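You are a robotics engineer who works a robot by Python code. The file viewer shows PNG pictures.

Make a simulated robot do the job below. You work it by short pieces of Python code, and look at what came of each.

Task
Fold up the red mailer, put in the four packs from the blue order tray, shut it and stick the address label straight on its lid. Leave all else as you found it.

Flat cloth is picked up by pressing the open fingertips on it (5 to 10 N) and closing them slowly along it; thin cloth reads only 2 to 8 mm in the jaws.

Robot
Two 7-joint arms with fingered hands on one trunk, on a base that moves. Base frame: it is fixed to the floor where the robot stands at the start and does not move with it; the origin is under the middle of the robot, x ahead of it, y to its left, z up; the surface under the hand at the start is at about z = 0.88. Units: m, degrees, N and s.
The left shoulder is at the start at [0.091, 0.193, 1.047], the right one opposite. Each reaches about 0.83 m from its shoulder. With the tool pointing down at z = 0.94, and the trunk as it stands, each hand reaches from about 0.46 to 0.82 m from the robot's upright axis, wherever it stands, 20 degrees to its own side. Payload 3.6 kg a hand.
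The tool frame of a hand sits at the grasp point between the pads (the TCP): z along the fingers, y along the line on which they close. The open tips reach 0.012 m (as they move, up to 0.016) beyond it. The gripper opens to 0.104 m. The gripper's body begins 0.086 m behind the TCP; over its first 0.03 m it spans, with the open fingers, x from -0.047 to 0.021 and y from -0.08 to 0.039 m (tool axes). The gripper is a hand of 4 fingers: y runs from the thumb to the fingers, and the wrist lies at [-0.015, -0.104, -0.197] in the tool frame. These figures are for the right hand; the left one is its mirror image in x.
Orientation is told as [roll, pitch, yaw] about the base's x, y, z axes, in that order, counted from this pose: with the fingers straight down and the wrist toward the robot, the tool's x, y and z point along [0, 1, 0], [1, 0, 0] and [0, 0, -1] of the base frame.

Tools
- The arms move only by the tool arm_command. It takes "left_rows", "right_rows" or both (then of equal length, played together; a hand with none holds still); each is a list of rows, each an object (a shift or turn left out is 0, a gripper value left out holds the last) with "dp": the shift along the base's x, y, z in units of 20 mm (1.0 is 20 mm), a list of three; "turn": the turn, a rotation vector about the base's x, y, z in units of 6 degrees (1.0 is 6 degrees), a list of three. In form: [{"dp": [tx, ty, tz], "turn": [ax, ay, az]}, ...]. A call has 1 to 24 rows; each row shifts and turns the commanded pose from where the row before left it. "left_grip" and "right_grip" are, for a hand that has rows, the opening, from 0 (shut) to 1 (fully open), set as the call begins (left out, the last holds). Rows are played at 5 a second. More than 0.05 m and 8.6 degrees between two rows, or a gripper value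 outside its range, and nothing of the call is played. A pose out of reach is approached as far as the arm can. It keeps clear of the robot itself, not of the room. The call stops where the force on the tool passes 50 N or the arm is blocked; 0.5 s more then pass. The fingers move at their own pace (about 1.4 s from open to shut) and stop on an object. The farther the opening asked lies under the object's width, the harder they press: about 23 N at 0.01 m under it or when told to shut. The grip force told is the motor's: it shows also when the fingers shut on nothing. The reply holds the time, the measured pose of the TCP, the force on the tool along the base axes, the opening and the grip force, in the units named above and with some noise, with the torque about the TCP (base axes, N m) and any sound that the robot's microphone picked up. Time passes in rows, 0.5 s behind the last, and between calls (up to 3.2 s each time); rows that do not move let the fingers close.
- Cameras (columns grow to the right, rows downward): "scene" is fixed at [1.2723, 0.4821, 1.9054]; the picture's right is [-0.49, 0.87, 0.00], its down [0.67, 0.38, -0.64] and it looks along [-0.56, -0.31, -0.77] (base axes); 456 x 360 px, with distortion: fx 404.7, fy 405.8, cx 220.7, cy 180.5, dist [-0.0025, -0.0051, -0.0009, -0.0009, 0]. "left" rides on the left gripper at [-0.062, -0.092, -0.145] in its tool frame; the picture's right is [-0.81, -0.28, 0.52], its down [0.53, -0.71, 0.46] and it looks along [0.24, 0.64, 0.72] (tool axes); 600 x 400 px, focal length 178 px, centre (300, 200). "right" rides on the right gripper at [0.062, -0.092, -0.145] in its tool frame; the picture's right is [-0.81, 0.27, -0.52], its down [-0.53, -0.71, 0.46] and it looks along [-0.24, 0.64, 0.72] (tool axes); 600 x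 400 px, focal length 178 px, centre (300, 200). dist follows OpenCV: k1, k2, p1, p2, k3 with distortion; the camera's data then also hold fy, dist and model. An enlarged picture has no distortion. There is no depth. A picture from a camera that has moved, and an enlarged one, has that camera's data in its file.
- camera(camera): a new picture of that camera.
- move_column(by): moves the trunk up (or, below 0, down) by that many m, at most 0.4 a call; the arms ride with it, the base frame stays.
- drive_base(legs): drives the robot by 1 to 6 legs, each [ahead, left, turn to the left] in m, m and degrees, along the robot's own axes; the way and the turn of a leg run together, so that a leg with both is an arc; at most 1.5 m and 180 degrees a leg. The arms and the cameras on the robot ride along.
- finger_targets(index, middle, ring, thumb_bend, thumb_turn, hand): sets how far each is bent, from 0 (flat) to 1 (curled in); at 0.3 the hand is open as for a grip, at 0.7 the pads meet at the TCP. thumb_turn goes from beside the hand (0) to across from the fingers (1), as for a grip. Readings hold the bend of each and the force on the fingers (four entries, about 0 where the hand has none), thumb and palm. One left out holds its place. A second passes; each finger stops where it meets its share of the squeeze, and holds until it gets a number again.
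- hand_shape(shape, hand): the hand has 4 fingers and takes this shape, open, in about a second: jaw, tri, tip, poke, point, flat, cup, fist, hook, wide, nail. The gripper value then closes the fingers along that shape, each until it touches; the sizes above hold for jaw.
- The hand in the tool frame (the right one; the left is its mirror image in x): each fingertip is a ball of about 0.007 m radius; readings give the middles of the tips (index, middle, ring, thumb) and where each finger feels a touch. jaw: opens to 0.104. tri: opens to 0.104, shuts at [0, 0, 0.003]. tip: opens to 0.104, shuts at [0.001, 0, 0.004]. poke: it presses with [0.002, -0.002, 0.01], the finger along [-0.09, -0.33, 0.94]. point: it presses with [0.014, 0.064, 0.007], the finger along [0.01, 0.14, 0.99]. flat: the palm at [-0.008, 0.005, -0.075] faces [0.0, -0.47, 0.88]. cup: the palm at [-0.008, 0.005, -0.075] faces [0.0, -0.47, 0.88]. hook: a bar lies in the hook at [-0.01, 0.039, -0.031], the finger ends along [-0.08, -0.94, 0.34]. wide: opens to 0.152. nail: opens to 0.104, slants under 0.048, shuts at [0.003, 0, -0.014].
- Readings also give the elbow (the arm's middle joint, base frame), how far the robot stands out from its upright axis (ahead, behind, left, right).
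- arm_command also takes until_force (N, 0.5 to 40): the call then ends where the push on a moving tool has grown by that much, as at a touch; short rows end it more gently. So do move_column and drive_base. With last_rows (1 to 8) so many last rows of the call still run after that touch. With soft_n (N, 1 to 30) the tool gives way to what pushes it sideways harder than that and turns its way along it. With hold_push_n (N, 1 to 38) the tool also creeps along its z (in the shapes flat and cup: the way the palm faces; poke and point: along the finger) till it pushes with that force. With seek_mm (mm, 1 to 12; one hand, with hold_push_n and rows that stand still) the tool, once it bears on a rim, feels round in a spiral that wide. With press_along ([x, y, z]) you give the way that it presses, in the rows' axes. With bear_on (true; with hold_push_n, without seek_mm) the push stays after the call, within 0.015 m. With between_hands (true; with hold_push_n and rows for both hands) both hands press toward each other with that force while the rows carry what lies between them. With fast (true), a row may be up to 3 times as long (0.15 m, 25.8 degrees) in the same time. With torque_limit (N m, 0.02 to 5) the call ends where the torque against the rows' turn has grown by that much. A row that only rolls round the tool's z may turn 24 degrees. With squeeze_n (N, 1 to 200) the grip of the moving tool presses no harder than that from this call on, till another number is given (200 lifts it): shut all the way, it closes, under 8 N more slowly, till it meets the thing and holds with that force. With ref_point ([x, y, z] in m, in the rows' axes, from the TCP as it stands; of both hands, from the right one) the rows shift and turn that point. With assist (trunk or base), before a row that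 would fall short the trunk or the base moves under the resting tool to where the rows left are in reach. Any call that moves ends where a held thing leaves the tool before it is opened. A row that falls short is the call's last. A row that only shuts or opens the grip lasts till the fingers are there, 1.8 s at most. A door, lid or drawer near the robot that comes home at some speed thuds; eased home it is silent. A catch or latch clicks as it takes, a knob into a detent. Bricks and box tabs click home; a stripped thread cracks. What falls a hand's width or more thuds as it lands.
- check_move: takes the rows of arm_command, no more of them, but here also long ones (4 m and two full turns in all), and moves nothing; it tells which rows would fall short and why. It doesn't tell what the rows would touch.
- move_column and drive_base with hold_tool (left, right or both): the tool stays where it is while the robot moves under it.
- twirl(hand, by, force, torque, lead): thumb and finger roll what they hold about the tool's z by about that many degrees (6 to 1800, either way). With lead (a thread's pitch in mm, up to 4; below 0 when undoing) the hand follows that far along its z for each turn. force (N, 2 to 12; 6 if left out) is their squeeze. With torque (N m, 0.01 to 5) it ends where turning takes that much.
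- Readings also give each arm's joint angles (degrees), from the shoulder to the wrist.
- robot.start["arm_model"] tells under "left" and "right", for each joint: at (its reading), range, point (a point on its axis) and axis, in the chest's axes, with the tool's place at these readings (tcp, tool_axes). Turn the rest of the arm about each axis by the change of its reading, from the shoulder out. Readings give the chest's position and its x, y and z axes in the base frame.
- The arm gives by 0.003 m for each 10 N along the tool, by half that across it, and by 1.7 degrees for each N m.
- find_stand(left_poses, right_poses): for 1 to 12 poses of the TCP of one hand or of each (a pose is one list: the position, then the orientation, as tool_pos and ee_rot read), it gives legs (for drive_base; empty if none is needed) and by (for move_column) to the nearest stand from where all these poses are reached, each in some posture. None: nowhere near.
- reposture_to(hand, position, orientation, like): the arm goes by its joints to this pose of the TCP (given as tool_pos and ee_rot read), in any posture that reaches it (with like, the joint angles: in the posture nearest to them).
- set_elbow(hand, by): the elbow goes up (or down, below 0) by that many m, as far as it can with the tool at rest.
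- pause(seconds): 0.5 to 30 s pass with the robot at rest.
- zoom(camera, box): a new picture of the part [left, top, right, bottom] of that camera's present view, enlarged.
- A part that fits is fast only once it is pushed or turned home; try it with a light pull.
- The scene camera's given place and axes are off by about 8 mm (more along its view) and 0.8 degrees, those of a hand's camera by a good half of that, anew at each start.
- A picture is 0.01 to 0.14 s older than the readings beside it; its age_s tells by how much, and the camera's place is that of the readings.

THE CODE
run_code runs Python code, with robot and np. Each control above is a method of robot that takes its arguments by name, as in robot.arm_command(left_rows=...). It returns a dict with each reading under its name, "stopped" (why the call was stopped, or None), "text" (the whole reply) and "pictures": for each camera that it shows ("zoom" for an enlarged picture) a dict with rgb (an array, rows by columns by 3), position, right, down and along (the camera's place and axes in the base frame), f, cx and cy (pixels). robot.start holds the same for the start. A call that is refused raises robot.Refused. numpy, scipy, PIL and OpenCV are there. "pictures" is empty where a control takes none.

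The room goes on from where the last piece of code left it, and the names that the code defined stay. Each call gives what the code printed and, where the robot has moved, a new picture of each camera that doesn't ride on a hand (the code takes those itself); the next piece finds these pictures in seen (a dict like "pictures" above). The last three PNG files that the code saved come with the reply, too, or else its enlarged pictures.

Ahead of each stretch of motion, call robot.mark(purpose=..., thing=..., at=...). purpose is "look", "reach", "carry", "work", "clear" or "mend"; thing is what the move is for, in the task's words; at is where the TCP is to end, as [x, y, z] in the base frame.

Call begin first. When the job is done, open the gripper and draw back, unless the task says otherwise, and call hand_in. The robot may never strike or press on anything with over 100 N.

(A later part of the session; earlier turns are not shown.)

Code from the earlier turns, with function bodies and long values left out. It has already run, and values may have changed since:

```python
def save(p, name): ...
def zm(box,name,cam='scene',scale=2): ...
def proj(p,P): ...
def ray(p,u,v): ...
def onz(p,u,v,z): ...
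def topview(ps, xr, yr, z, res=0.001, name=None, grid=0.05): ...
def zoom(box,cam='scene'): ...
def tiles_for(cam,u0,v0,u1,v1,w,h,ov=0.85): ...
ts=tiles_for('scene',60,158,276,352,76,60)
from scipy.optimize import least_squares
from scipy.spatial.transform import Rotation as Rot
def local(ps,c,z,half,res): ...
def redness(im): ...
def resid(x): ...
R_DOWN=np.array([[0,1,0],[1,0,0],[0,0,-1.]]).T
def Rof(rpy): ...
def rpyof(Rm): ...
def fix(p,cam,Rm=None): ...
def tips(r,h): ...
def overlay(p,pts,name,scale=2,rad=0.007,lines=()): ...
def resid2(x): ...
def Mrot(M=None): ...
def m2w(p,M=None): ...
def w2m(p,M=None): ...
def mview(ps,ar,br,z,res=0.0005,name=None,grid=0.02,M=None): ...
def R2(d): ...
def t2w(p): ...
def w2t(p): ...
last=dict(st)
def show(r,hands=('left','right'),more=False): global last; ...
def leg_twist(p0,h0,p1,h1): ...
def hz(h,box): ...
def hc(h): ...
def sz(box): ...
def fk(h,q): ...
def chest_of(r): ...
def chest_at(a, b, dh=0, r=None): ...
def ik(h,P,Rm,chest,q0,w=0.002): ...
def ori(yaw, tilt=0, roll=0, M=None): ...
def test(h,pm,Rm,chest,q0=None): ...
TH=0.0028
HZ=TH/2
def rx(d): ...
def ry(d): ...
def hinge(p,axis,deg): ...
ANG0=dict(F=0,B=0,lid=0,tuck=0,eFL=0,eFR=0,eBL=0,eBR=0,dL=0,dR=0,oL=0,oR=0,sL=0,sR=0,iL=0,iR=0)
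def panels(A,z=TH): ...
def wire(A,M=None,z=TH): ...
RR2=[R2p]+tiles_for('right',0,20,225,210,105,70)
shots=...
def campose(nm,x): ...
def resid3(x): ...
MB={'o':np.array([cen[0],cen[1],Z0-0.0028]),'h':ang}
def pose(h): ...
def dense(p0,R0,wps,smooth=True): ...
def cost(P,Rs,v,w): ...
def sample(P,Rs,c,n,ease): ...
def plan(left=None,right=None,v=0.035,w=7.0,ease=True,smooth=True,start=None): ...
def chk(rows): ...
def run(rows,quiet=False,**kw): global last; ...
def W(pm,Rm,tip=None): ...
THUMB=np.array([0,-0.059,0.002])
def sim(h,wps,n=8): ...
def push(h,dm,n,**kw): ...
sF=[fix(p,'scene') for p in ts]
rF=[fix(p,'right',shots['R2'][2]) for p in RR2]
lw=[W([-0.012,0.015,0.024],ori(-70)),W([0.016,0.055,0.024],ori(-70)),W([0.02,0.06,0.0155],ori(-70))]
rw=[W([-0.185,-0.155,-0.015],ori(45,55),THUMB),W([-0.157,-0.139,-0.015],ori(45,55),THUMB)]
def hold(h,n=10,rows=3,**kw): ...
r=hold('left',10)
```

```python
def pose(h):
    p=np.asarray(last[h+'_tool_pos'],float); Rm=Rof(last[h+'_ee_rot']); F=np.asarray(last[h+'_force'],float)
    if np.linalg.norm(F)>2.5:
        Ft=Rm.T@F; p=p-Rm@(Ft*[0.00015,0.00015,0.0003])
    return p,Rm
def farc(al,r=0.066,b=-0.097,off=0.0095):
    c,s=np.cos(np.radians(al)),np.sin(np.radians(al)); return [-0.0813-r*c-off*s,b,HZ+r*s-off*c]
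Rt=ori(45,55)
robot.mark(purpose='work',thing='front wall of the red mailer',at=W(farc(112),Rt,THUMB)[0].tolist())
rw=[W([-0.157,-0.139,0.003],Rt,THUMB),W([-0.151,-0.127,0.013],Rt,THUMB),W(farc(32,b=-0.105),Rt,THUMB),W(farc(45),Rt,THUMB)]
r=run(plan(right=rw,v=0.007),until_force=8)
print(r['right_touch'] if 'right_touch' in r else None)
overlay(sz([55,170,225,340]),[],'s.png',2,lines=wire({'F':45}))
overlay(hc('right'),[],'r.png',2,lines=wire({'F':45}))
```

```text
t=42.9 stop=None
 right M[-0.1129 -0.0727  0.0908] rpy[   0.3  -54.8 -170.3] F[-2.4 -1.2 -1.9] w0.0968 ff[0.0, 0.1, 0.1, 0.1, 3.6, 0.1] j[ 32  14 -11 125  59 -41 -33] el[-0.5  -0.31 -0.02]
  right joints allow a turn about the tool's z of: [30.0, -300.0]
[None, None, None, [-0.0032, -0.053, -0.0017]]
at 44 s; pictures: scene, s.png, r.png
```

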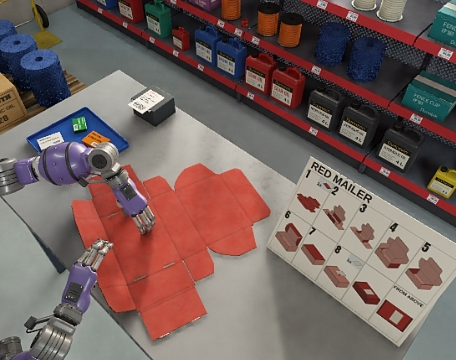

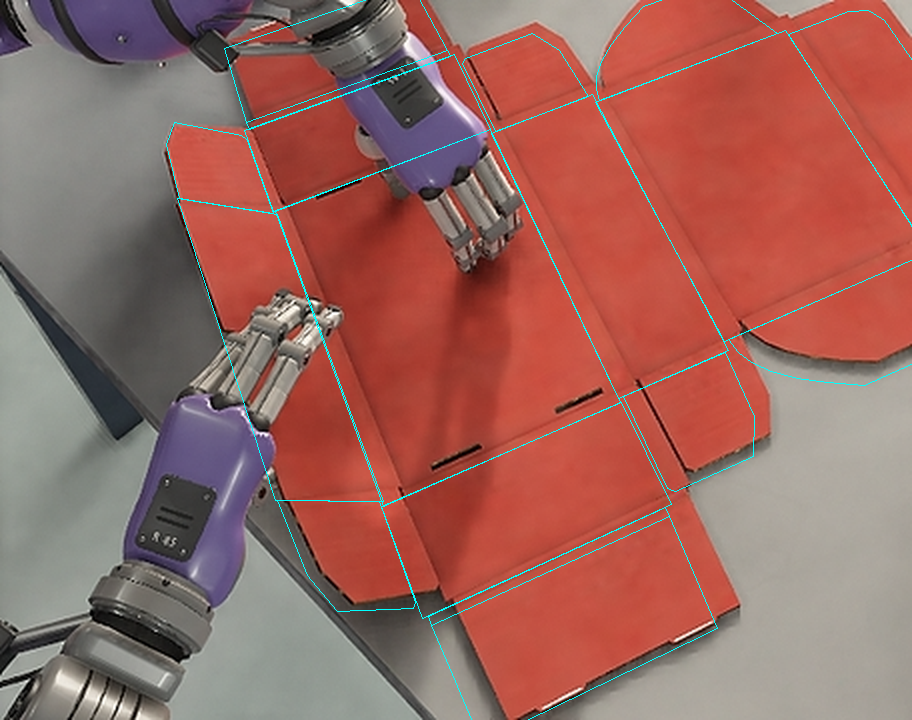

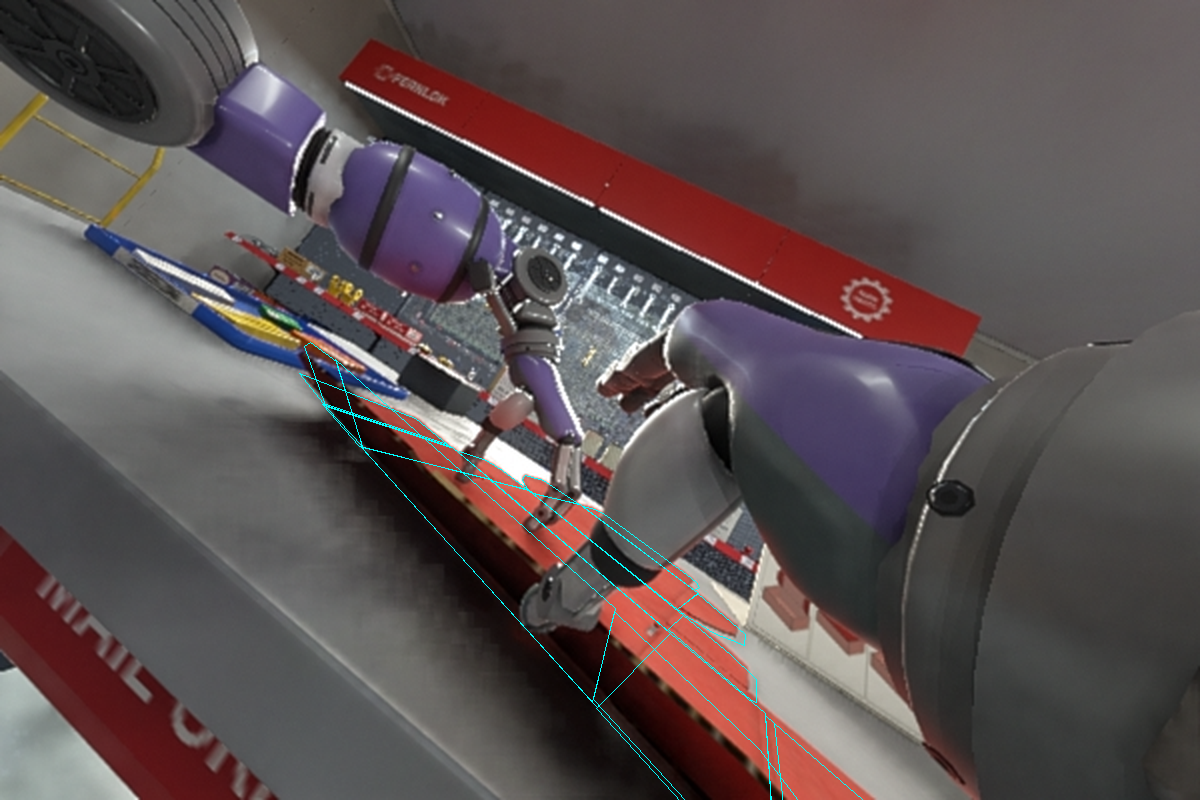

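```python
from scipy.ndimage import map_coordinates, gaussian_filter
CREASE={'base':[0,1,2,3],'F':[0,2,3],'B':[0,1,2,3],'lid':[0,1,2,3],'tuck':[7]}
for n in 'LR': CREASE.update({'eF'+n:[5],'eB'+n:[5],'d'+n:[8],'o'+n:[1,3],'s'+n:[0,1,2,3],'i'+n:[3]})
P0,_=panels({},0.0)
SM=[]
for k,p in P0.items():
    for i in range(len(p)):
        if i in CREASE[k]: continue
        a,b=p[i],p[(i+1)%len(p)]; n=max(1,int(np.linalg.norm(b-a)/0.005))
        for t in (np.arange(n)+0.5)/n:
            q=a+(b-a)*t
            if k=='F' and abs(q[1])<0.012: continue
            if k[0]=='i' and i==1 and 0.024<abs(q[0])<0.062: continue
            d=(b-a)/np.linalg.norm(b-a); nn=np.array([d[1],-d[0],0]); nn*=np.sign(nn@(q-p.mean(0)))
            SM.append((k,q,d,nn))
for sb in (1,-1):
    for sa in (1,-1):
        for t in np.linspace(0.029,0.057,5):
            SM.append(('base',np.array([sa*t,sb*0.1165,0]),np.array([1.,0,0]),np.array([0,sb,0.]))); SM.append(('base',np.array([sa*t,sb*0.1215,0]),np.array([1.,0,0]),np.array([0,-sb,0.])))
SK=np.array([s[0] for s in SM]); SQ=np.array([s[1] for s in SM]); SD=np.array([s[2] for s in SM]); SN=np.array([s[3] for s in SM])
ST={'x':MB['o'][0],'y':MB['o'][1],'h':MB['h'],'z':0.,'p':0.,'r':0.,**ANG0}
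ZT=MB['o'][2]
def Tw(s):
    T=np.eye(4); T[:3,:3]=Rot.from_euler('xyz',[s['r'],s['p'],s['h']],degrees=True).as_matrix(); T[:3,3]=[s['x'],s['y'],ZT+s['z']]; return T
def Tall(s):
    T=panels({k:s[k] for k in ANG0})[1]; B=Tw(s); return {k:B@t for k,t in T.items()}
def swire(s,cam=None):
    T=Tall(s); out=[]
    for k,p in P0.items():
        z=TH if cam is None or (cam-T[k][:3,3]-T[k][:3,:3]@p[0])@T[k][:3,2]>0 else 0
        q=(p+[0,0,z])@T[k][:3,:3].T+T[k][:3,3]; out.append(np.vstack([q,q[:1]]))
    return out
from matplotlib.path import Path as MPath
```

```text
Traceback (most recent call last):
  File "code34", line 34, in <module>
    from matplotlib.path import Path as MPath
ModuleNotFoundError: No module named 'matplotlib'
at 44 s; pictures: none, as the robot has not moved
```

```python
def inpoly(p,q):
    e=np.roll(p,-1,0)-p; c=e[None,:,0]*(q[:,None,1]-p[None,:,1])-e[None,:,1]*(q[:,None,0]-p[None,:,0])
    return (c>=0).all(1)|(c<=0).all(1)
def spts(s,cam):
    T=Tall(s); P=np.zeros_like(SQ); D=np.zeros_like(SQ); N=np.zeros_like(SQ)
    for k in P0:
        m=SK==k
        if not m.any(): continue
        Rm,t=T[k][:3,:3],T[k][:3,3]; z=TH if (cam-t-Rm@P0[k][0])@Rm[:,2]>0 else 0
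        P[m]=(SQ[m]+[0,0,z])@Rm.T+t; D[m]=SD[m]@Rm.T; N[m]=SN[m]@Rm.T
    return P,D,N,T
def visible(P,T,cam):
    vis=np.ones(len(P),bool)
    for k,p in P0.items():
        Ti=np.linalg.inv(T[k]); c=Ti[:3,:3]@cam+Ti[:3,3]; q=P@Ti[:3,:3].T+Ti[:3,3]
        t=(HZ-c[2])/(q[:,2]-c[2]+1e-12); hit=c+(q-c)*t[:,None]
        vis&=~((t>0)&((1-t)*np.linalg.norm(q-c,axis=1)>0.003)&inpoly(p[:,:2],hit[:,:2])&(SK!=k))
    return vis
def fit(views,s,free,ranges=(0.012,0.007,0.004,0.002,0.0015),verbose=True):
    s=dict(s); ims=[np.stack([gaussian_filter(np.asarray(p['rgb'])[...,c].astype(float),0.7) for c in range(3)],-1) for p in views]
    sc=np.array([0.001 if k in 'xyz' else (0.3 if k in ('h','p','r') else 1.0) for k in free])
    for rg in ranges:
        Ms=[]
        for p,im in zip(views,ims):
            cam=np.asarray(p['position']); P,D,N,T=spts(s,cam); uv,z=proj(p,P); H_,W_=im.shape[:2]
            t2=proj(p,P+D*0.001)[0]-uv; n2=np.stack([t2[:,1],-t2[:,0]],1); n2/=np.linalg.norm(n2,axis=1,keepdims=True)+1e-12
            o2=proj(p,P+N*0.001)[0]-uv; n2*=np.sign((o2*n2).sum(1))[:,None]
            ok=visible(P,T,cam)&(z>0.03)&(uv[:,0]>4)&(uv[:,0]<W_-5)&(uv[:,1]>4)&(uv[:,1]<H_-5)&(np.abs((o2*n2).sum(1))*z/p['f']>0.00012)
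            idx=np.where(ok)[0]
            if not len(idx): continue
            px=p['f']/z[idx]; Rr=np.maximum(rg*px,2.0); off=np.linspace(-1,1,61)[None]*Rr[:,None]
            def samp(o): 
                q=uv[idx,None]+o[...,None]*n2[idx,None]; return np.stack([map_coordinates(im[...,c],[q[...,1],q[...,0]],order=1,mode='nearest') for c in range(3)],-1)
            a=samp(off-1.2); b=samp(off+1.2); a2=samp(off-2.5); b2=samp(off+3.0)
            red=((a2[...,0]-a2[...,1])/(a2[...,0]+15)>0.33)&(a2[...,0]>a2[...,2]*1.5)
            g=np.abs((a[...,0]-a[...,1])-(b[...,0]-b[...,1]))+0.3*np.abs(a[...,0]-b[...,0])
            g=g*red*np.exp(-0.5*(off/Rr[:,None])**2); j=g.argmax(1); gm=g[np.arange(len(idx)),j]; good=(gm>7)&(j>0)&(j<60)
            Ms.append((p,idx[good],(uv[idx]+off[np.arange(len(idx)),j][:,None]*n2[idx])[good],n2[idx][good],px[good]))
        v0=np.array([s[k] for k in free])
        def f(v):
            t={**s,**dict(zip(free,v0+v*sc))}; r=[]; cache={}
            for p,idx,tg,n2,px in Ms:
                key=tuple(np.round(p['position'],4))
                if key not in cache: cache[key]=spts(t,np.asarray(p['position']))[0]
                r.append(((proj(p,cache[key][idx])[0]-tg)*n2).sum(1)/px/0.001)
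            return np.concatenate(r+[v*0.05])
        so=least_squares(f,np.zeros(len(free)),loss='cauchy',f_scale=max(rg*250,0.5),max_nfev=15)
        s.update(dict(zip(free,(v0+so.x*sc).tolist())))
    if verbose:
        ks=np.concatenate([SK[m[1]] for m in Ms]); rs=so.fun[:len(ks)]
        print('fit:',{k:round(s[k],4 if k in 'xyz' else 1) for k in free})
        print('  inliers',{str(k):'%d/%d'%((np.abs(rs[ks==k])<0.8).sum(),(ks==k).sum()) for k in np.unique(ks)})
    return s
def sviews(box=(55,150,285,355),nx=2,ny=2):
    u0,v0,u1,v1=box; w=(u1-u0)/nx; h=(v1-v0)/ny
    return [sz([int(u0+i*w),int(v0+j*h),int(u0+(i+1)*w),int(v0+(j+1)*h)]) for i in range(nx) for j in range(ny)]
def ov(p,s,name,scale=2,pts=()): return overlay(p,pts,name,scale,lines=swire(s,np.asarray(p['position'])))
V=sviews()
s1=fit(V,{**ST,'F':42,'h':ST['h']+2,'x':m2w([0.004,0,0])[0],'y':m2w([0.004,0,0])[1]},['x','y','h','F','eFR','eFL'])
ov(sz([55,150,285,355]),s1,'s.png')
print(w2m([s1['x'],s1['y'],ZT]),last['right_fingertips'],last['right_bend'],last['left_finger forces'],last['left_force'],last['left_torque'])
```

```text
fit: {'x': 0.8351, 'y': -0.0369, 'h': 146.5, 'F': 35.2, 'eFR': 2.0, 'eFL': 0.4}
  inliers {'F': '29/31', 'base': '40/40', 'dL': '50/50', 'dR': '37/37', 'eBL': '52/52', 'eBR': '40/40', 'eFL': '41/41', 'eFR': '41/41', 'iL': '30/34', 'iR': '49/49', 'oL': '18/32', 'oR': '30/32', 'tuck': '65/67'}
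[0.0112959  0.00602512 0.        ] [[0.0059, 0.058, 0.0033], [-0.0106, 0.0591, 0.0043], [-0.0288, 0.059, -0.0005], [0.0001, -0.0592, 0.0007]] [0.3, 0.3, 0.3, 0.36, 0.97] [2.3, 3.1, 0.1, 0.1, 4.3, 0.0] [-2.9, 1.2, 9.4] [0.03, -0.01, 0.03]
at 48 s; pictures: s.png
```

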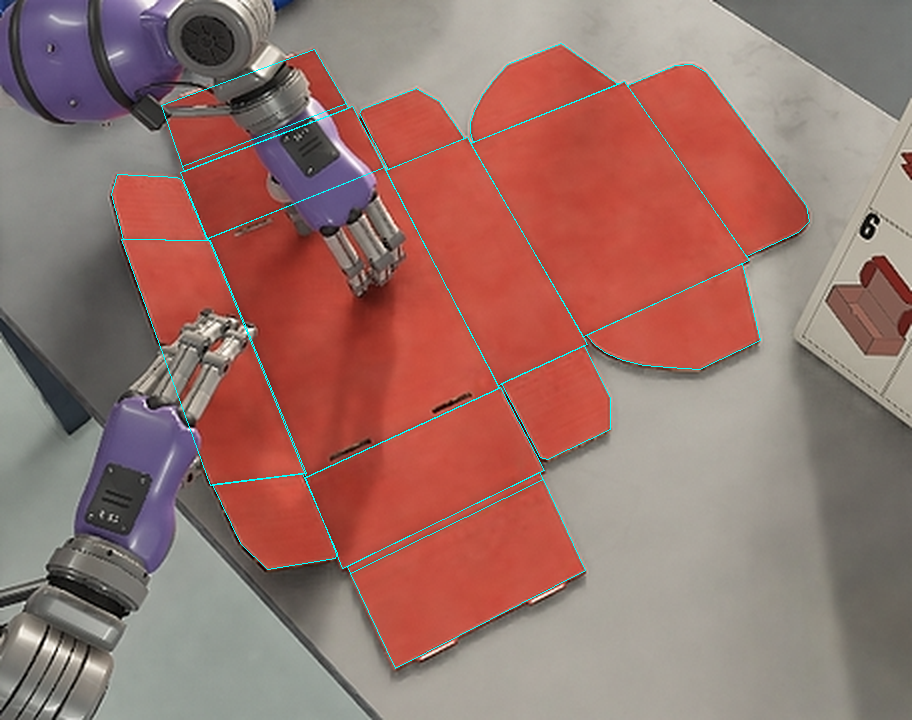

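```python
def setM(s):
    global MB,ST
    ST=dict(s); MB={'o':np.array([s['x'],s['y'],ZT]),'h':s['h']}
setM(s1)
r=hold('left',18)
p,Rt=pose('right'); th=w2m(p+Rt@THUMB); print(th)
d=th-[-0.0813,0,HZ]; al=35.2; r0=-d[0]*np.cos(np.radians(al))+d[2]*np.sin(np.radians(al)); o0=-d[0]*np.sin(np.radians(al))-d[2]*np.cos(np.radians(al)); print(r0,o0)
rw=[W(farc(a_,r0-0.008*np.radians(a_-al),th[1]),Rt,THUMB) for a_ in (48,60,75,90,102,114)]
r=run(plan(right=rw,v=0.008),until_force=6)
print(r.get('right_touch'),r['left_finger forces'],r['left_force'])
V=sviews(); s2=fit(V,{**ST,'F':110},['x','y','h','F','eFR','eFL'])
ov(sz([55,150,285,355]),s2,'s.png'); ov(hc('left'),s2,'l.png')
print(w2m([s2['x'],s2['y'],ZT]))
```

```text
t=50.6 stop=None
 left M[0.0098 0.0516 0.0144] rpy[ 0.2 -0.3 75. ] F[ 0.6  0.3 17.8] w0.0673 ff[4.0, 4.2, 0.1, 0.0, 10.3, 0.1] j[ 91  27 -48  64  81 -76 -46] el[-0.28  0.26  0.16]
  left joints allow a turn about the tool's z of: [30.0, -170.0]
[-0.14943672 -0.09721873  0.04170518]
0.07891077713632924 0.006341034527177665
t=55.2 stop=None
 right M[-0.038  -0.0758  0.1175] rpy[   0.5  -54.8 -170.5] F[-3.5 -1.1  0.1] w0.0939 ff[0.1, 0.0, 0.0, 0.0, 3.8, 0.0] j[ 50  14 -15 109  62 -39 -31] el[-0.43 -0.32  0.01]
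  right joints allow a turn about the tool's z of: [40.0, -300.0]
[None, None, None, [-0.004, -0.0632, 0.0084]] [3.9, 4.3, 0.0, 0.0, 8.6, 0.1] [-2.2, 1.6, 17.6]
fit: {'x': 0.8351, 'y': -0.0367, 'h': 146.5, 'F': 114.1, 'eFR': 1.9, 'eFL': -1.6}
  inliers {'F': '27/27', 'base': '32/32', 'dL': '50/50', 'dR': '37/37', 'eBL': '52/52', 'eBR': '40/40', 'eFL': '32/41', 'eFR': '27/34', 'iL': '32/34', 'iR': '49/49', 'oL': '32/32', 'oR': '32/32', 'tuck': '65/67'}
[ 2.19718705e-05 -1.61596760e-04  0.00000000e+00]
at 58 s; pictures: scene, s.png, l.png
```

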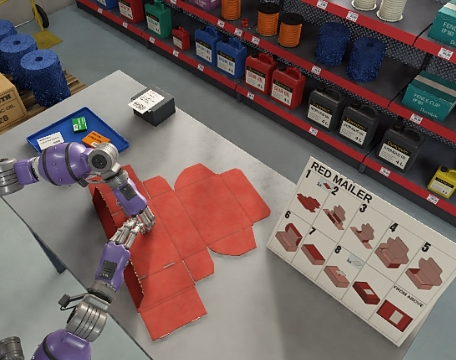

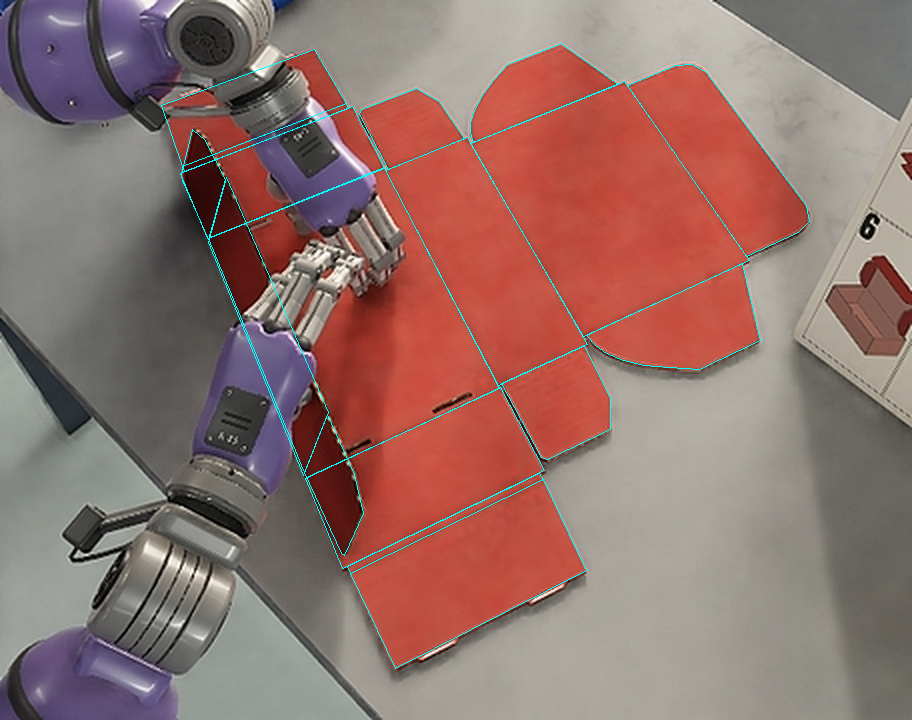

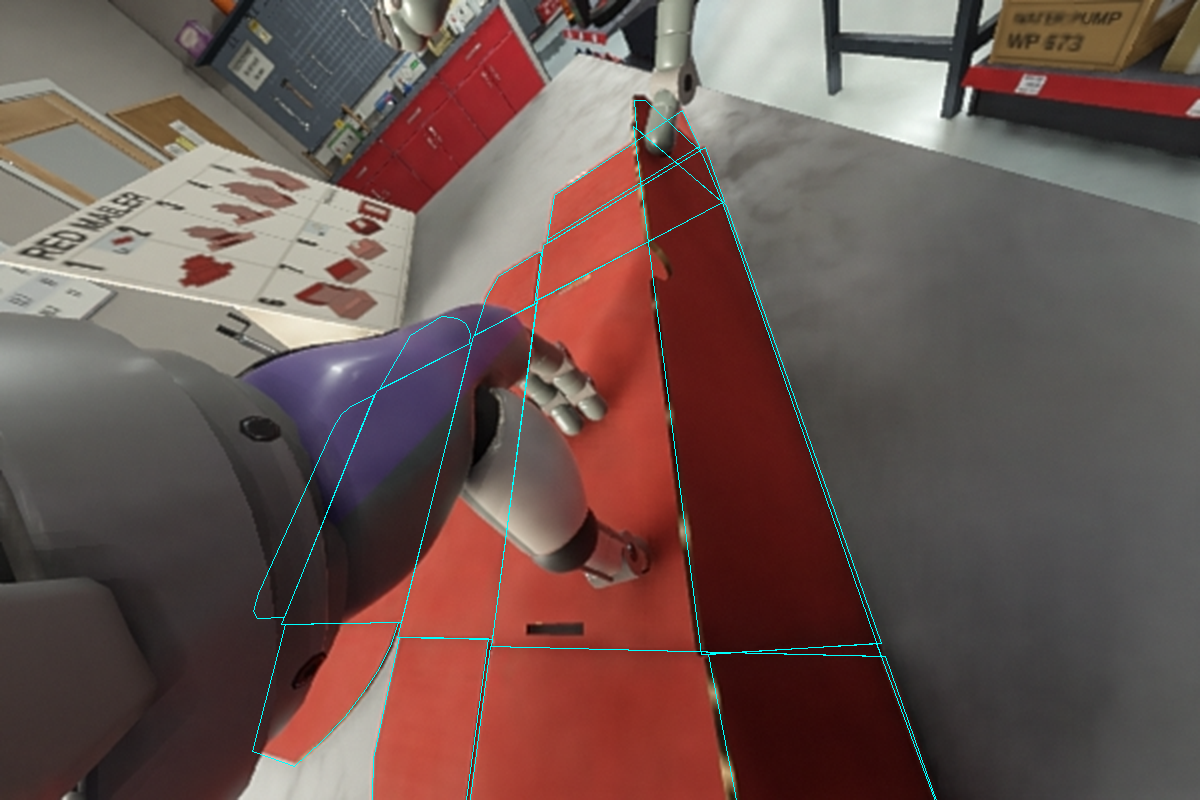

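```python
setM(s2)
p,Rt=pose('right'); th=w2m(p+Rt@THUMB)
robot.mark(purpose='clear',thing='front wall of the red mailer',at=m2w(w2m(p)+[-0.045,-0.01,0]).tolist())
r=run(plan(right=[W(th+[-0.045,-0.01,0],Rt,THUMB)],v=0.014))
print(r.get('right_touch'))
s3=fit(sviews()+[hc('left')],{**ST,'F':92},['F','eFR','eFL'],ranges=(0.025,0.012,0.007,0.004,0.002))
ov(hc('left'),s3,'l.png')
```

```text
t=60.8 stop=None
 right M[-0.0824 -0.0849  0.1156] rpy[   0.2  -55.  -170.1] F[-0.4 -0.1 -0.6] w0.1042 ff[0.0, 0.0, 0.1, 0.1, 0.0, 0.1] j[ 42  17 -13 118  60 -40 -29] el[-0.47 -0.33 -0.01]
  right joints allow a turn about the tool's z of: [40.0, -300.0]
None
fit: {'F': 82.2, 'eFR': 1.5, 'eFL': -0.0}
  inliers {'F': '75/75', 'base': '65/80', 'dL': '64/77', 'dR': '37/37', 'eBL': '66/74', 'eBR': '41/73', 'eFL': '45/45', 'eFR': '55/62', 'iL': '32/34', 'iR': '55/95', 'oL': '26/26', 'oR': '30/34', 'tuck': '66/67'}
at 61 s; pictures: scene, l.png
```

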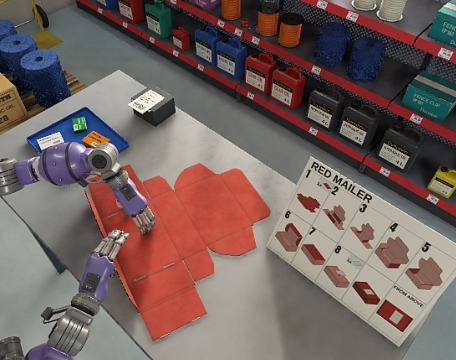

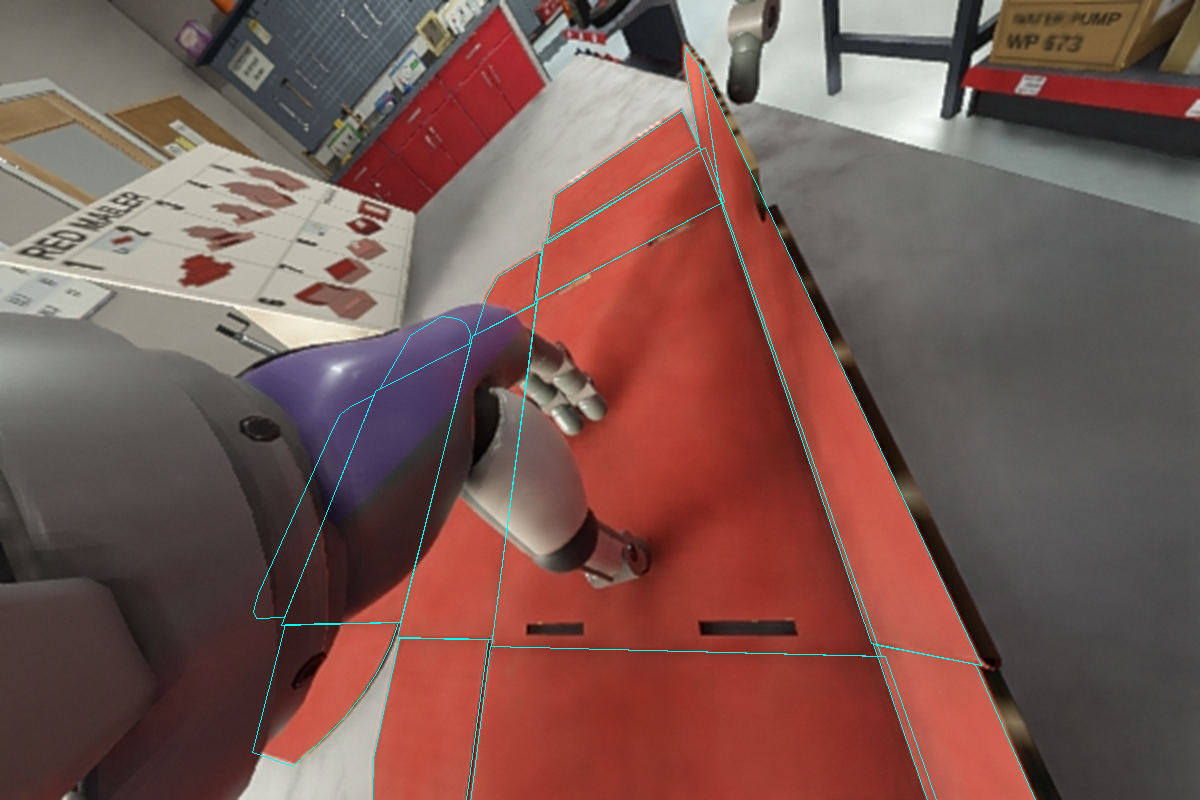

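```python
setM(s3)
robot.mark(purpose='work',thing='front wall of the red mailer',at=W(farc(121,0.067),Rt,THUMB)[0].tolist())
r=run(plan(right=[W(farc(95,0.071),Rt,THUMB),W(farc(108,0.069),Rt,THUMB),W(farc(121,0.067),Rt,THUMB)],v=0.012))
s4=fit([hc('left')],{**ST,'F':121},['F','eFR','eFL'])
p,Rt=pose('right'); th=w2m(p+Rt@THUMB)
robot.mark(purpose='clear',thing='front wall of the red mailer',at=m2w(w2m(p)+[-0.05,-0.01,0.005]).tolist())
r=run(plan(right=[W(th+[-0.05,-0.01,0.005],Rt,THUMB)],v=0.016))
s4=fit(sviews()+[hc('left')],{**ST,'F':88},['x','y','h','F','eFR','eFL'])
```

```text
t=62.2 stop=None
 right M[-0.0319 -0.0755  0.1144] rpy[   0.3  -54.7 -170.1] F[-2.1 -0.6  1.2] w0.1041 ff[0.1, 0.0, 0.1, 0.0, 3.4, 0.0] j[ 50  14 -15 107  63 -39 -33] el[-0.43 -0.31  0.01]
  right joints allow a turn about the tool's z of: [40.0, -300.0]
fit: {'F': 121.5, 'eFR': -1.2, 'eFL': -6.0}
  inliers {'F': '42/43', 'base': '13/20', 'dL': '15/27', 'eBL': '14/22', 'eBR': '1/33', 'eFL': '9/10', 'eFR': '22/33', 'iR': '15/43', 'oL': '15/15', 'oR': '27/32'}
t=63.6 stop=None
 right M[-0.0805 -0.086   0.1189] rpy[   0.2  -55.  -170. ] F[-0.6  0.5 -0.5] w0.1020 ff[0.1, 0.0, 0.1, 0.1, 0.1, 0.1] j[ 43  17 -13 118  60 -40 -28] el[-0.46 -0.33 -0.  ]
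  right joints allow a turn about the tool's z of: [40.0, -300.0]
fit: {'x': 0.8351, 'y': -0.0364, 'h': 146.5, 'F': 84.4, 'eFR': 1.4, 'eFL': -0.6}
  inliers {'F': '44/44', 'base': '66/80', 'dL': '65/76', 'dR': '37/37', 'eBL': '68/74', 'eBR': '41/73', 'eFL': '12/12', 'eFR': '32/38', 'iL': '32/34', 'iR': '56/95', 'oL': '26/30', 'oR': '32/36', 'tuck': '67/67'}
at 64 s; pictures: scene, 241_zoom.png, 242_zoom.png, 243_zoom.png
```

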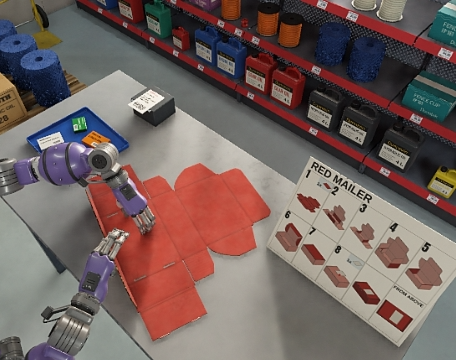

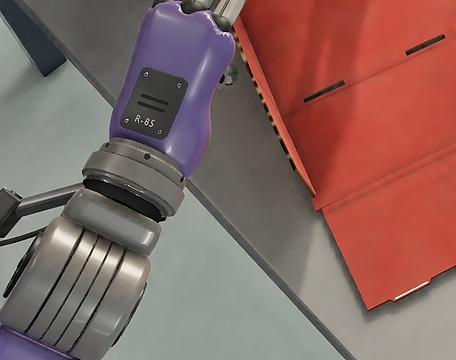

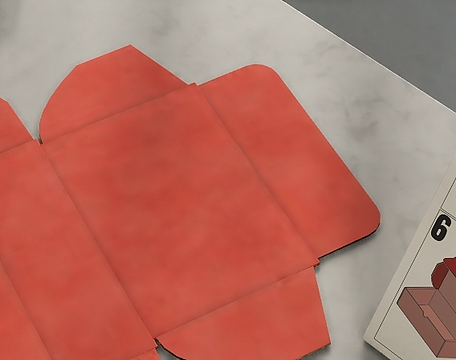

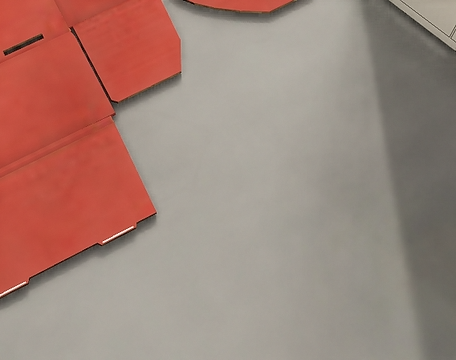

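```python
setM(s4)
def ori2(yaw,tilt=0,roll=0,M=None):
    return Mrot(M)@Rot.from_euler('yxz',[-tilt,roll,yaw],degrees=True).as_matrix()@R_DOWN
PT=np.array([0.014,0.063,0.0])
bm=w2m([*last['robot x, y, heading'][:2],0]); print(bm)
dv=np.array([-0.50,-0.01,0])-[bm[0],bm[1],0]; print(dv)
lw=[W([0.005,0.052,0.06],ori(-68)),W([-0.02,0.055,0.112],ori(-45)),W([-0.06,0.055,0.105],ori(-15,-2)),W([-0.068,0.055,0.06],ori(-10,-3)),W([-0.068,0.055,0.02],ori(-10,-3))]
tgt=np.array([0.25,-0.205,0.075])
rw=[W([-0.085,-0.105,0.155],ori(40,45)),W([-0.03,-0.19,0.15],ori(15,22)),W(tgt-dv,ori2(0,8,-10),PT)]
rows=plan(lw,rw,v=0.03); chk(rows); sim('right',rw,4)
ch=chest_at(-0.5,-0.01)
q=np.array([70,30,-20,90,50,-50,-10.])
for pm,Rm in (([0.25,-0.196,0.007],ori2(0,8,-10)),([0.245,-0.19,0.03],ori2(0,8,35)),([0.24,-0.16,0.06],ori2(0,8,60)),([0.18,-0.14,0.16],ori2(0,0,70)),([0.09,-0.12,0.14],ori2(20,0,75)),([0.04,-0.11,0.09],ori2(20,0,70))):
    q=test('right',np.array(pm)-Mrot().T@Rm@PT,Rm,ch,q)
test('left',[-0.068,0.055,0.014],ori(-10,-3),ch)
```

```text
[-0.62404869 -0.04323189 -0.88057401]
[0.12404869 0.03323189 0.        ]
check(14 rows): every row is in reach
left fingertips at the last pose, as now bent (base frame): [[0.838, -0.089, 0.887], [0.826, -0.102, 0.888], [0.813, -0.112, 0.891], [0.892, -0.151, 0.893]]
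right fingertips at the last pose, as now bent (base frame): [[0.87, 0.236, 0.952], [0.878, 0.25, 0.954], [0.888, 0.263, 0.961], [0.971, 0.178, 0.938]]
[-0.081 -0.086  0.119] [ 43  17 -13 118  61 -40 -29] 0.000 0.0 el [-0.47 -0.33 -0.  ] wr [-0.23 -0.25  0.15]
[-0.08  -0.124  0.155] [ 54  17 -10 126  40 -68  -2] 0.000 0.0 el [-0.41 -0.33  0.02] wr [-0.24 -0.25  0.24]
[-0.044 -0.175  0.152] [ 64  17 -12 119  29 -84   7] 0.000 0.0 el [-0.37 -0.33  0.05] wr [-0.21 -0.25  0.28]
[ 0.002 -0.217  0.131] [ 73  16 -16 105  20 -89  10] 0.000 0.0 el [-0.34 -0.33  0.09] wr [-0.15 -0.25  0.29]
[ 0.064 -0.254  0.069] [ 80  13 -22  80  10 -82  11] 0.000 0.0 el [-0.31 -0.31  0.11] wr [-0.07 -0.24  0.25]
right [ 0.188 -0.211  0.001] q [ 75  20 -30  80  12 -74  19] err 0.0000 0.0 elbow [-0.2  -0.3   0.09] wrist [ 0.06 -0.19  0.18]
right [ 0.183 -0.196  0.015] q [ 67  19  -5  75  47 -65  14] err 0.0000 0.0 elbow [-0.22 -0.3   0.07] wrist [ 0.05 -0.31  0.15]
right [ 0.178 -0.159  0.043] q [ 64  13   4  72  62 -63  14] err 0.0000 0.0 elbow [-0.23 -0.28  0.05] wrist [ 0.05 -0.32  0.12]
right [ 0.117 -0.145  0.147] q [ 64  16   7  88  70 -77  31] err 0.0000 0.0 elbow [-0.23 -0.29  0.05] wrist [ 0.01 -0.34  0.2 ]
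right [ 0.032 -0.145  0.126] q [ 60  17  11  87  87 -92  22] err 0.0000 0.0 elbow [-0.25 -0.3   0.04] wrist [ 0.   -0.36  0.16]
right [-0.018 -0.136  0.077] q [ 48  17  12  99  85 -91  19] err 0.0000 0.0 elbow [-0.31 -0.3   0.01] wrist [-0.05 -0.35  0.13]
left [-0.068  0.055  0.014] q [  58   22  -38  132   19 -110   40] err 0.0000 0.0 elbow [-0.27  0.28  0.03] wrist [-0.16  0.09  0.22]
at 64 s; pictures: scene
```

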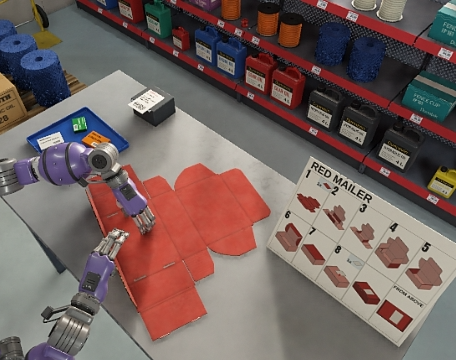

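```python
robot.mark(purpose='reach',thing='back wall and lid of the red mailer',at=m2w([0.19,-0.21,0.01]).tolist())
r=show(robot.move_column(by=0.08),more=True)
dv=np.array([-0.515,-0.01,0])-[bm[0],bm[1],0]
lw=[W([-0.02,0.055,0.112],ori(-45)),W([-0.06,0.055,0.105],ori(-15,-2)),W([-0.068,0.055,0.06],ori(-10,-3)),W([-0.068,0.055,0.02],ori(-10,-3))]
rw=[W([-0.04,-0.17,0.18],ori(22,30)),W(tgt-dv,ori2(0,8,-10),PT)]
rows=plan(lw,rw,v=0.03); chk(rows); sim('right',rw,3); sim('left',lw,3)
ch=chest_at(-0.515,-0.01)
q=np.array([70,30,-20,90,50,-50,-10.])
for pm,Rm in (([0.25,-0.196,0.007],ori2(0,8,-10)),([0.245,-0.19,0.03],ori2(0,8,35)),([0.24,-0.16,0.06],ori2(0,8,60)),([0.18,-0.14,0.16],ori2(0,0,70)),([0.09,-0.12,0.14],ori2(20,0,75)),([0.04,-0.11,0.09],ori2(20,0,70))):
    q=test('right',np.array(pm)-Mrot().T@Rm@PT,Rm,ch,q)
test('left',[-0.068,0.055,0.014],ori(-10,-3),ch)
test('right',[0.0,-0.13,0.03],ori(90,0),ch,q)
```

```text
t=65.2 stop=None
 left M[0.0071 0.0535 0.0812] rpy[-0.4  0.5 74.9] F[-0.6 -0.2 -0.4] w0.0695 ff[0.0, 0.0, 0.1, 0.0, 0.0, 0.1] j[ 80  17 -32  51  67 -82 -55] el[-0.29  0.21  0.24]
 right M[-0.0802 -0.0845  0.196 ] rpy[   0.2  -54.9 -170.4] F[ 0.1  0.6 -0.5] w0.1024 ff[0.0, 0.1, 0.0, 0.1, 0.1, 0.1] j[ 44  32 -29 112  59 -22 -15] el[-0.46 -0.4   0.13]
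 base [1.3796, -0.3444, 144.1] chest [1.3579, -0.3294, 1.2553] [-0.2733, 0.1982, 0.9413] trunk [-0.475, 0.061] out [0.687, 0.26, 0.343, 0.421]
check(12 rows): every row is in reach
left fingertips at the last pose, as now bent (base frame): [[0.836, -0.086, 0.896], [0.824, -0.099, 0.896], [0.812, -0.11, 0.9], [0.893, -0.148, 0.901]]
right fingertips at the last pose, as now bent (base frame): [[0.858, 0.245, 0.955], [0.867, 0.259, 0.957], [0.876, 0.273, 0.964], [0.96, 0.188, 0.941]]
[-0.08  -0.084  0.196] [ 43  32 -29 112  59 -22 -15] 0.000 0.0 el [-0.46 -0.4   0.13] wr [-0.23 -0.25  0.22]
[-0.053 -0.151  0.186] [ 47  27 -20 115  35 -54   7] 0.000 0.0 el [-0.44 -0.38  0.13] wr [-0.22 -0.26  0.28]
[-0.002 -0.207  0.151] [ 58  23 -24 100  23 -69  13] 0.000 0.0 el [-0.39 -0.36  0.16] wr [-0.16 -0.25  0.3 ]
[ 0.079 -0.254  0.069] [ 72  13 -30  60  11 -63  15] 0.000 0.0 el [-0.33 -0.3   0.2 ] wr [-0.05 -0.24  0.25]
[0.007 0.054 0.081] [ 80  17 -32  50  67 -82 -56] 0.000 0.0 el [-0.29  0.21  0.24] wr [-0.01  0.16  0.28]
[-0.019  0.055  0.112] [ 70  24 -30  81  53 -81 -17] 0.000 0.0 el [-0.33  0.25  0.2 ] wr [-0.08  0.14  0.31]
[-0.054  0.055  0.108] [ 62  24 -30  98  34 -89  16] 0.000 0.0 el [-0.35  0.25  0.17] wr [-0.14  0.1   0.31]
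[-0.068  0.055  0.02 ] [ 53  22 -33  97  22 -82  26] 0.000 0.0 el [-0.38  0.24  0.13] wr [-0.16  0.09  0.22]
right [ 0.188 -0.211  0.001] q [ 68  14 -32  55   9 -54  19] err 0.0000 0.0 elbow [-0.22 -0.26  0.18] wrist [ 0.06 -0.19  0.18]
right [ 0.183 -0.196  0.015] q [ 65  14  -6  46  53 -50  -5] err 0.0000 0.0 elbow [-0.23 -0.28  0.17] wrist [ 0.05 -0.31  0.15]
right [ 0.178 -0.159  0.043] q [ 65  11   6  39  71 -54 -13] err 0.0000 0.0 elbow [-0.23 -0.26  0.17] wrist [ 0.05 -0.32  0.12]
right [ 0.117 -0.145  0.147] q [ 57  14   6  69  73 -69  13] err 0.0000 0.0 elbow [-0.27 -0.28  0.14] wrist [ 0.01 -0.34  0.2 ]
right [ 0.032 -0.145  0.126] q [ 54  16   8  65  86 -88   3] err 0.0000 0.0 elbow [-0.28 -0.29  0.14] wrist [ 0.   -0.36  0.16]
right [-0.018 -0.136  0.077] q [ 42  15   8  78  84 -86   1] err 0.0000 0.0 elbow [-0.33 -0.29  0.1 ] wrist [-0.05 -0.35  0.13]
left [-0.068  0.055  0.014] q [ 32   7 -24 118   2 -94  16] err 0.0000 0.0 elbow [-0.38  0.21  0.07] wrist [-0.16  0.09  0.22]
right [ 0.   -0.13  0.03] q [ 60  21 -23  77  67 -95 -66] err 0.0000 0.0 elbow [-0.26 -0.3   0.16] wrist [ 0.02 -0.23  0.23]
at 65 s; pictures: scene
```

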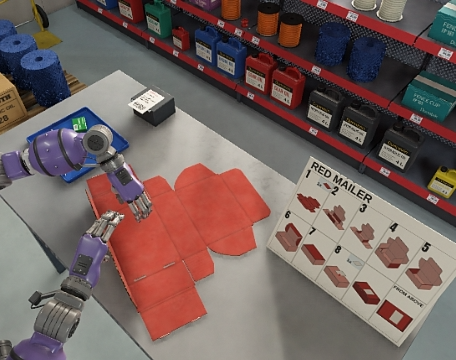

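```python
r=run(rows,left_grip=1.0)
r=show(robot.hand_shape(shape='point',hand='right'),['right']); print(r['right_fingertips'],r['right_bend'])
b=last['robot x, y, heading']
r=show(robot.drive_base(legs=[leg_twist(b[:2],b[2],m2w([-0.515,-0.01,0])[:2],MB['h'])],hold_tool='left'),more=True)
print(w2m([*r['robot x, y, heading'][:2],0]),w2m(tips(r,'right')).round(4),w2m(tips(r,'left')).round(4))
V=sviews(); s5=fit(V,ST,['x','y','h','F'])
ov(sz([55,120,285,355]),s5,'s.png'); ov(hc('right'),s5,'r.png',pts=tips(last,'right')); ov(hc('left'),s5,'l.png')
```

```text
t=68.7 stop=None
 left M[-0.0686  0.0528  0.0205] rpy[-1.000e-01  2.900e+00  1.367e+02] F[ 0.8 -0.4  0.5] w0.0967 ff[0.0, 0.0, 0.1, 0.0, 0.0, 0.1] j[ 53  22 -33  97  22 -82  27] el[-0.38  0.24  0.13]
 right M[ 0.0778 -0.2534  0.0702] rpy[-10.1  -7.9 148.1] F[ 1.2 -0.2  0. ] w0.1025 ff[0.0, 0.0, 0.1, 0.0, 0.1, 0.0] j[ 72  13 -29  61  11 -64  14] el[-0.33 -0.31  0.2 ]
  left joints allow a turn about the tool's z of: [110.0, -130.0] | right joints allow a turn about the tool's z of: [60.0, -50.0]
t=70.4 stop=None
 right M[ 0.0778 -0.2533  0.0705] rpy[-10.1  -7.9 148.1] F[-0.7 -0.1  0.2] w0.0002 ff[0.0, 0.0, 0.0, 0.1, 0.0, 0.1] j[ 72  13 -29  61  11 -64  14] el[-0.33 -0.31  0.2 ]
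[[0.0137, 0.0642, -0.001], [-0.0093, -0.007, -0.0555], [-0.0245, -0.0106, -0.0574], [0.0186, 0.0327, -0.0268]] [0.27, 0.98, 0.96, 0.97, 0.63]
t=73.7 stop=None
 left M[-0.0695  0.0552  0.0211] rpy[1.000e-01 2.700e+00 1.369e+02] F[ 0.1 -0.   0.9] w0.0967 ff[0.0, 0.0, 0.0, 0.0, 0.0, 0.0] j[ 43  22 -40 119  14 -92  37] el[-0.33  0.28  0.1 ]
 right M[ 0.1946 -0.1913  0.0706] rpy[-10.1  -7.9 150.6] F[ 0.5  0.6 -0.6] w0.0960 ff[0.0, 0.0, 0.0, 0.1, 0.0, 0.1] j[ 72  13 -29  61  11 -64  14] el[-0.21 -0.26  0.2 ]
 base [1.2721, -0.3142, 146.7] chest [1.2465, -0.2987, 1.2566] [-0.2808, 0.1864, 0.9415] trunk [-0.475, 0.061] out [0.783, 0.26, 0.366, 0.318]
[-0.51771095 -0.00916468 -0.88057401] [[ 0.2565 -0.1741  0.0769]
 [ 0.18   -0.1923  0.1276]
 [ 0.1771 -0.2062  0.1348]
 [ 0.2195 -0.1673  0.0986]] [[-0.0136  0.0394  0.0155]
 [-0.0097  0.0571  0.0141]
 [-0.0074  0.0721  0.0182]
 [-0.1274  0.065   0.0226]]
fit: {'x': 0.8349, 'y': -0.0369, 'h': 146.5, 'F': 84.5}
  inliers {'base': '12/12', 'dL': '50/50', 'dR': '35/35', 'eBL': '52/52', 'eBR': '40/40', 'eFL': '2/2', 'eFR': '11/11', 'iL': '46/46', 'iR': '49/49', 'oL': '16/16', 'oR': '18/20', 'tuck': '65/67'}
at 77 s; pictures: scene, s.png, r.png, l.png
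```

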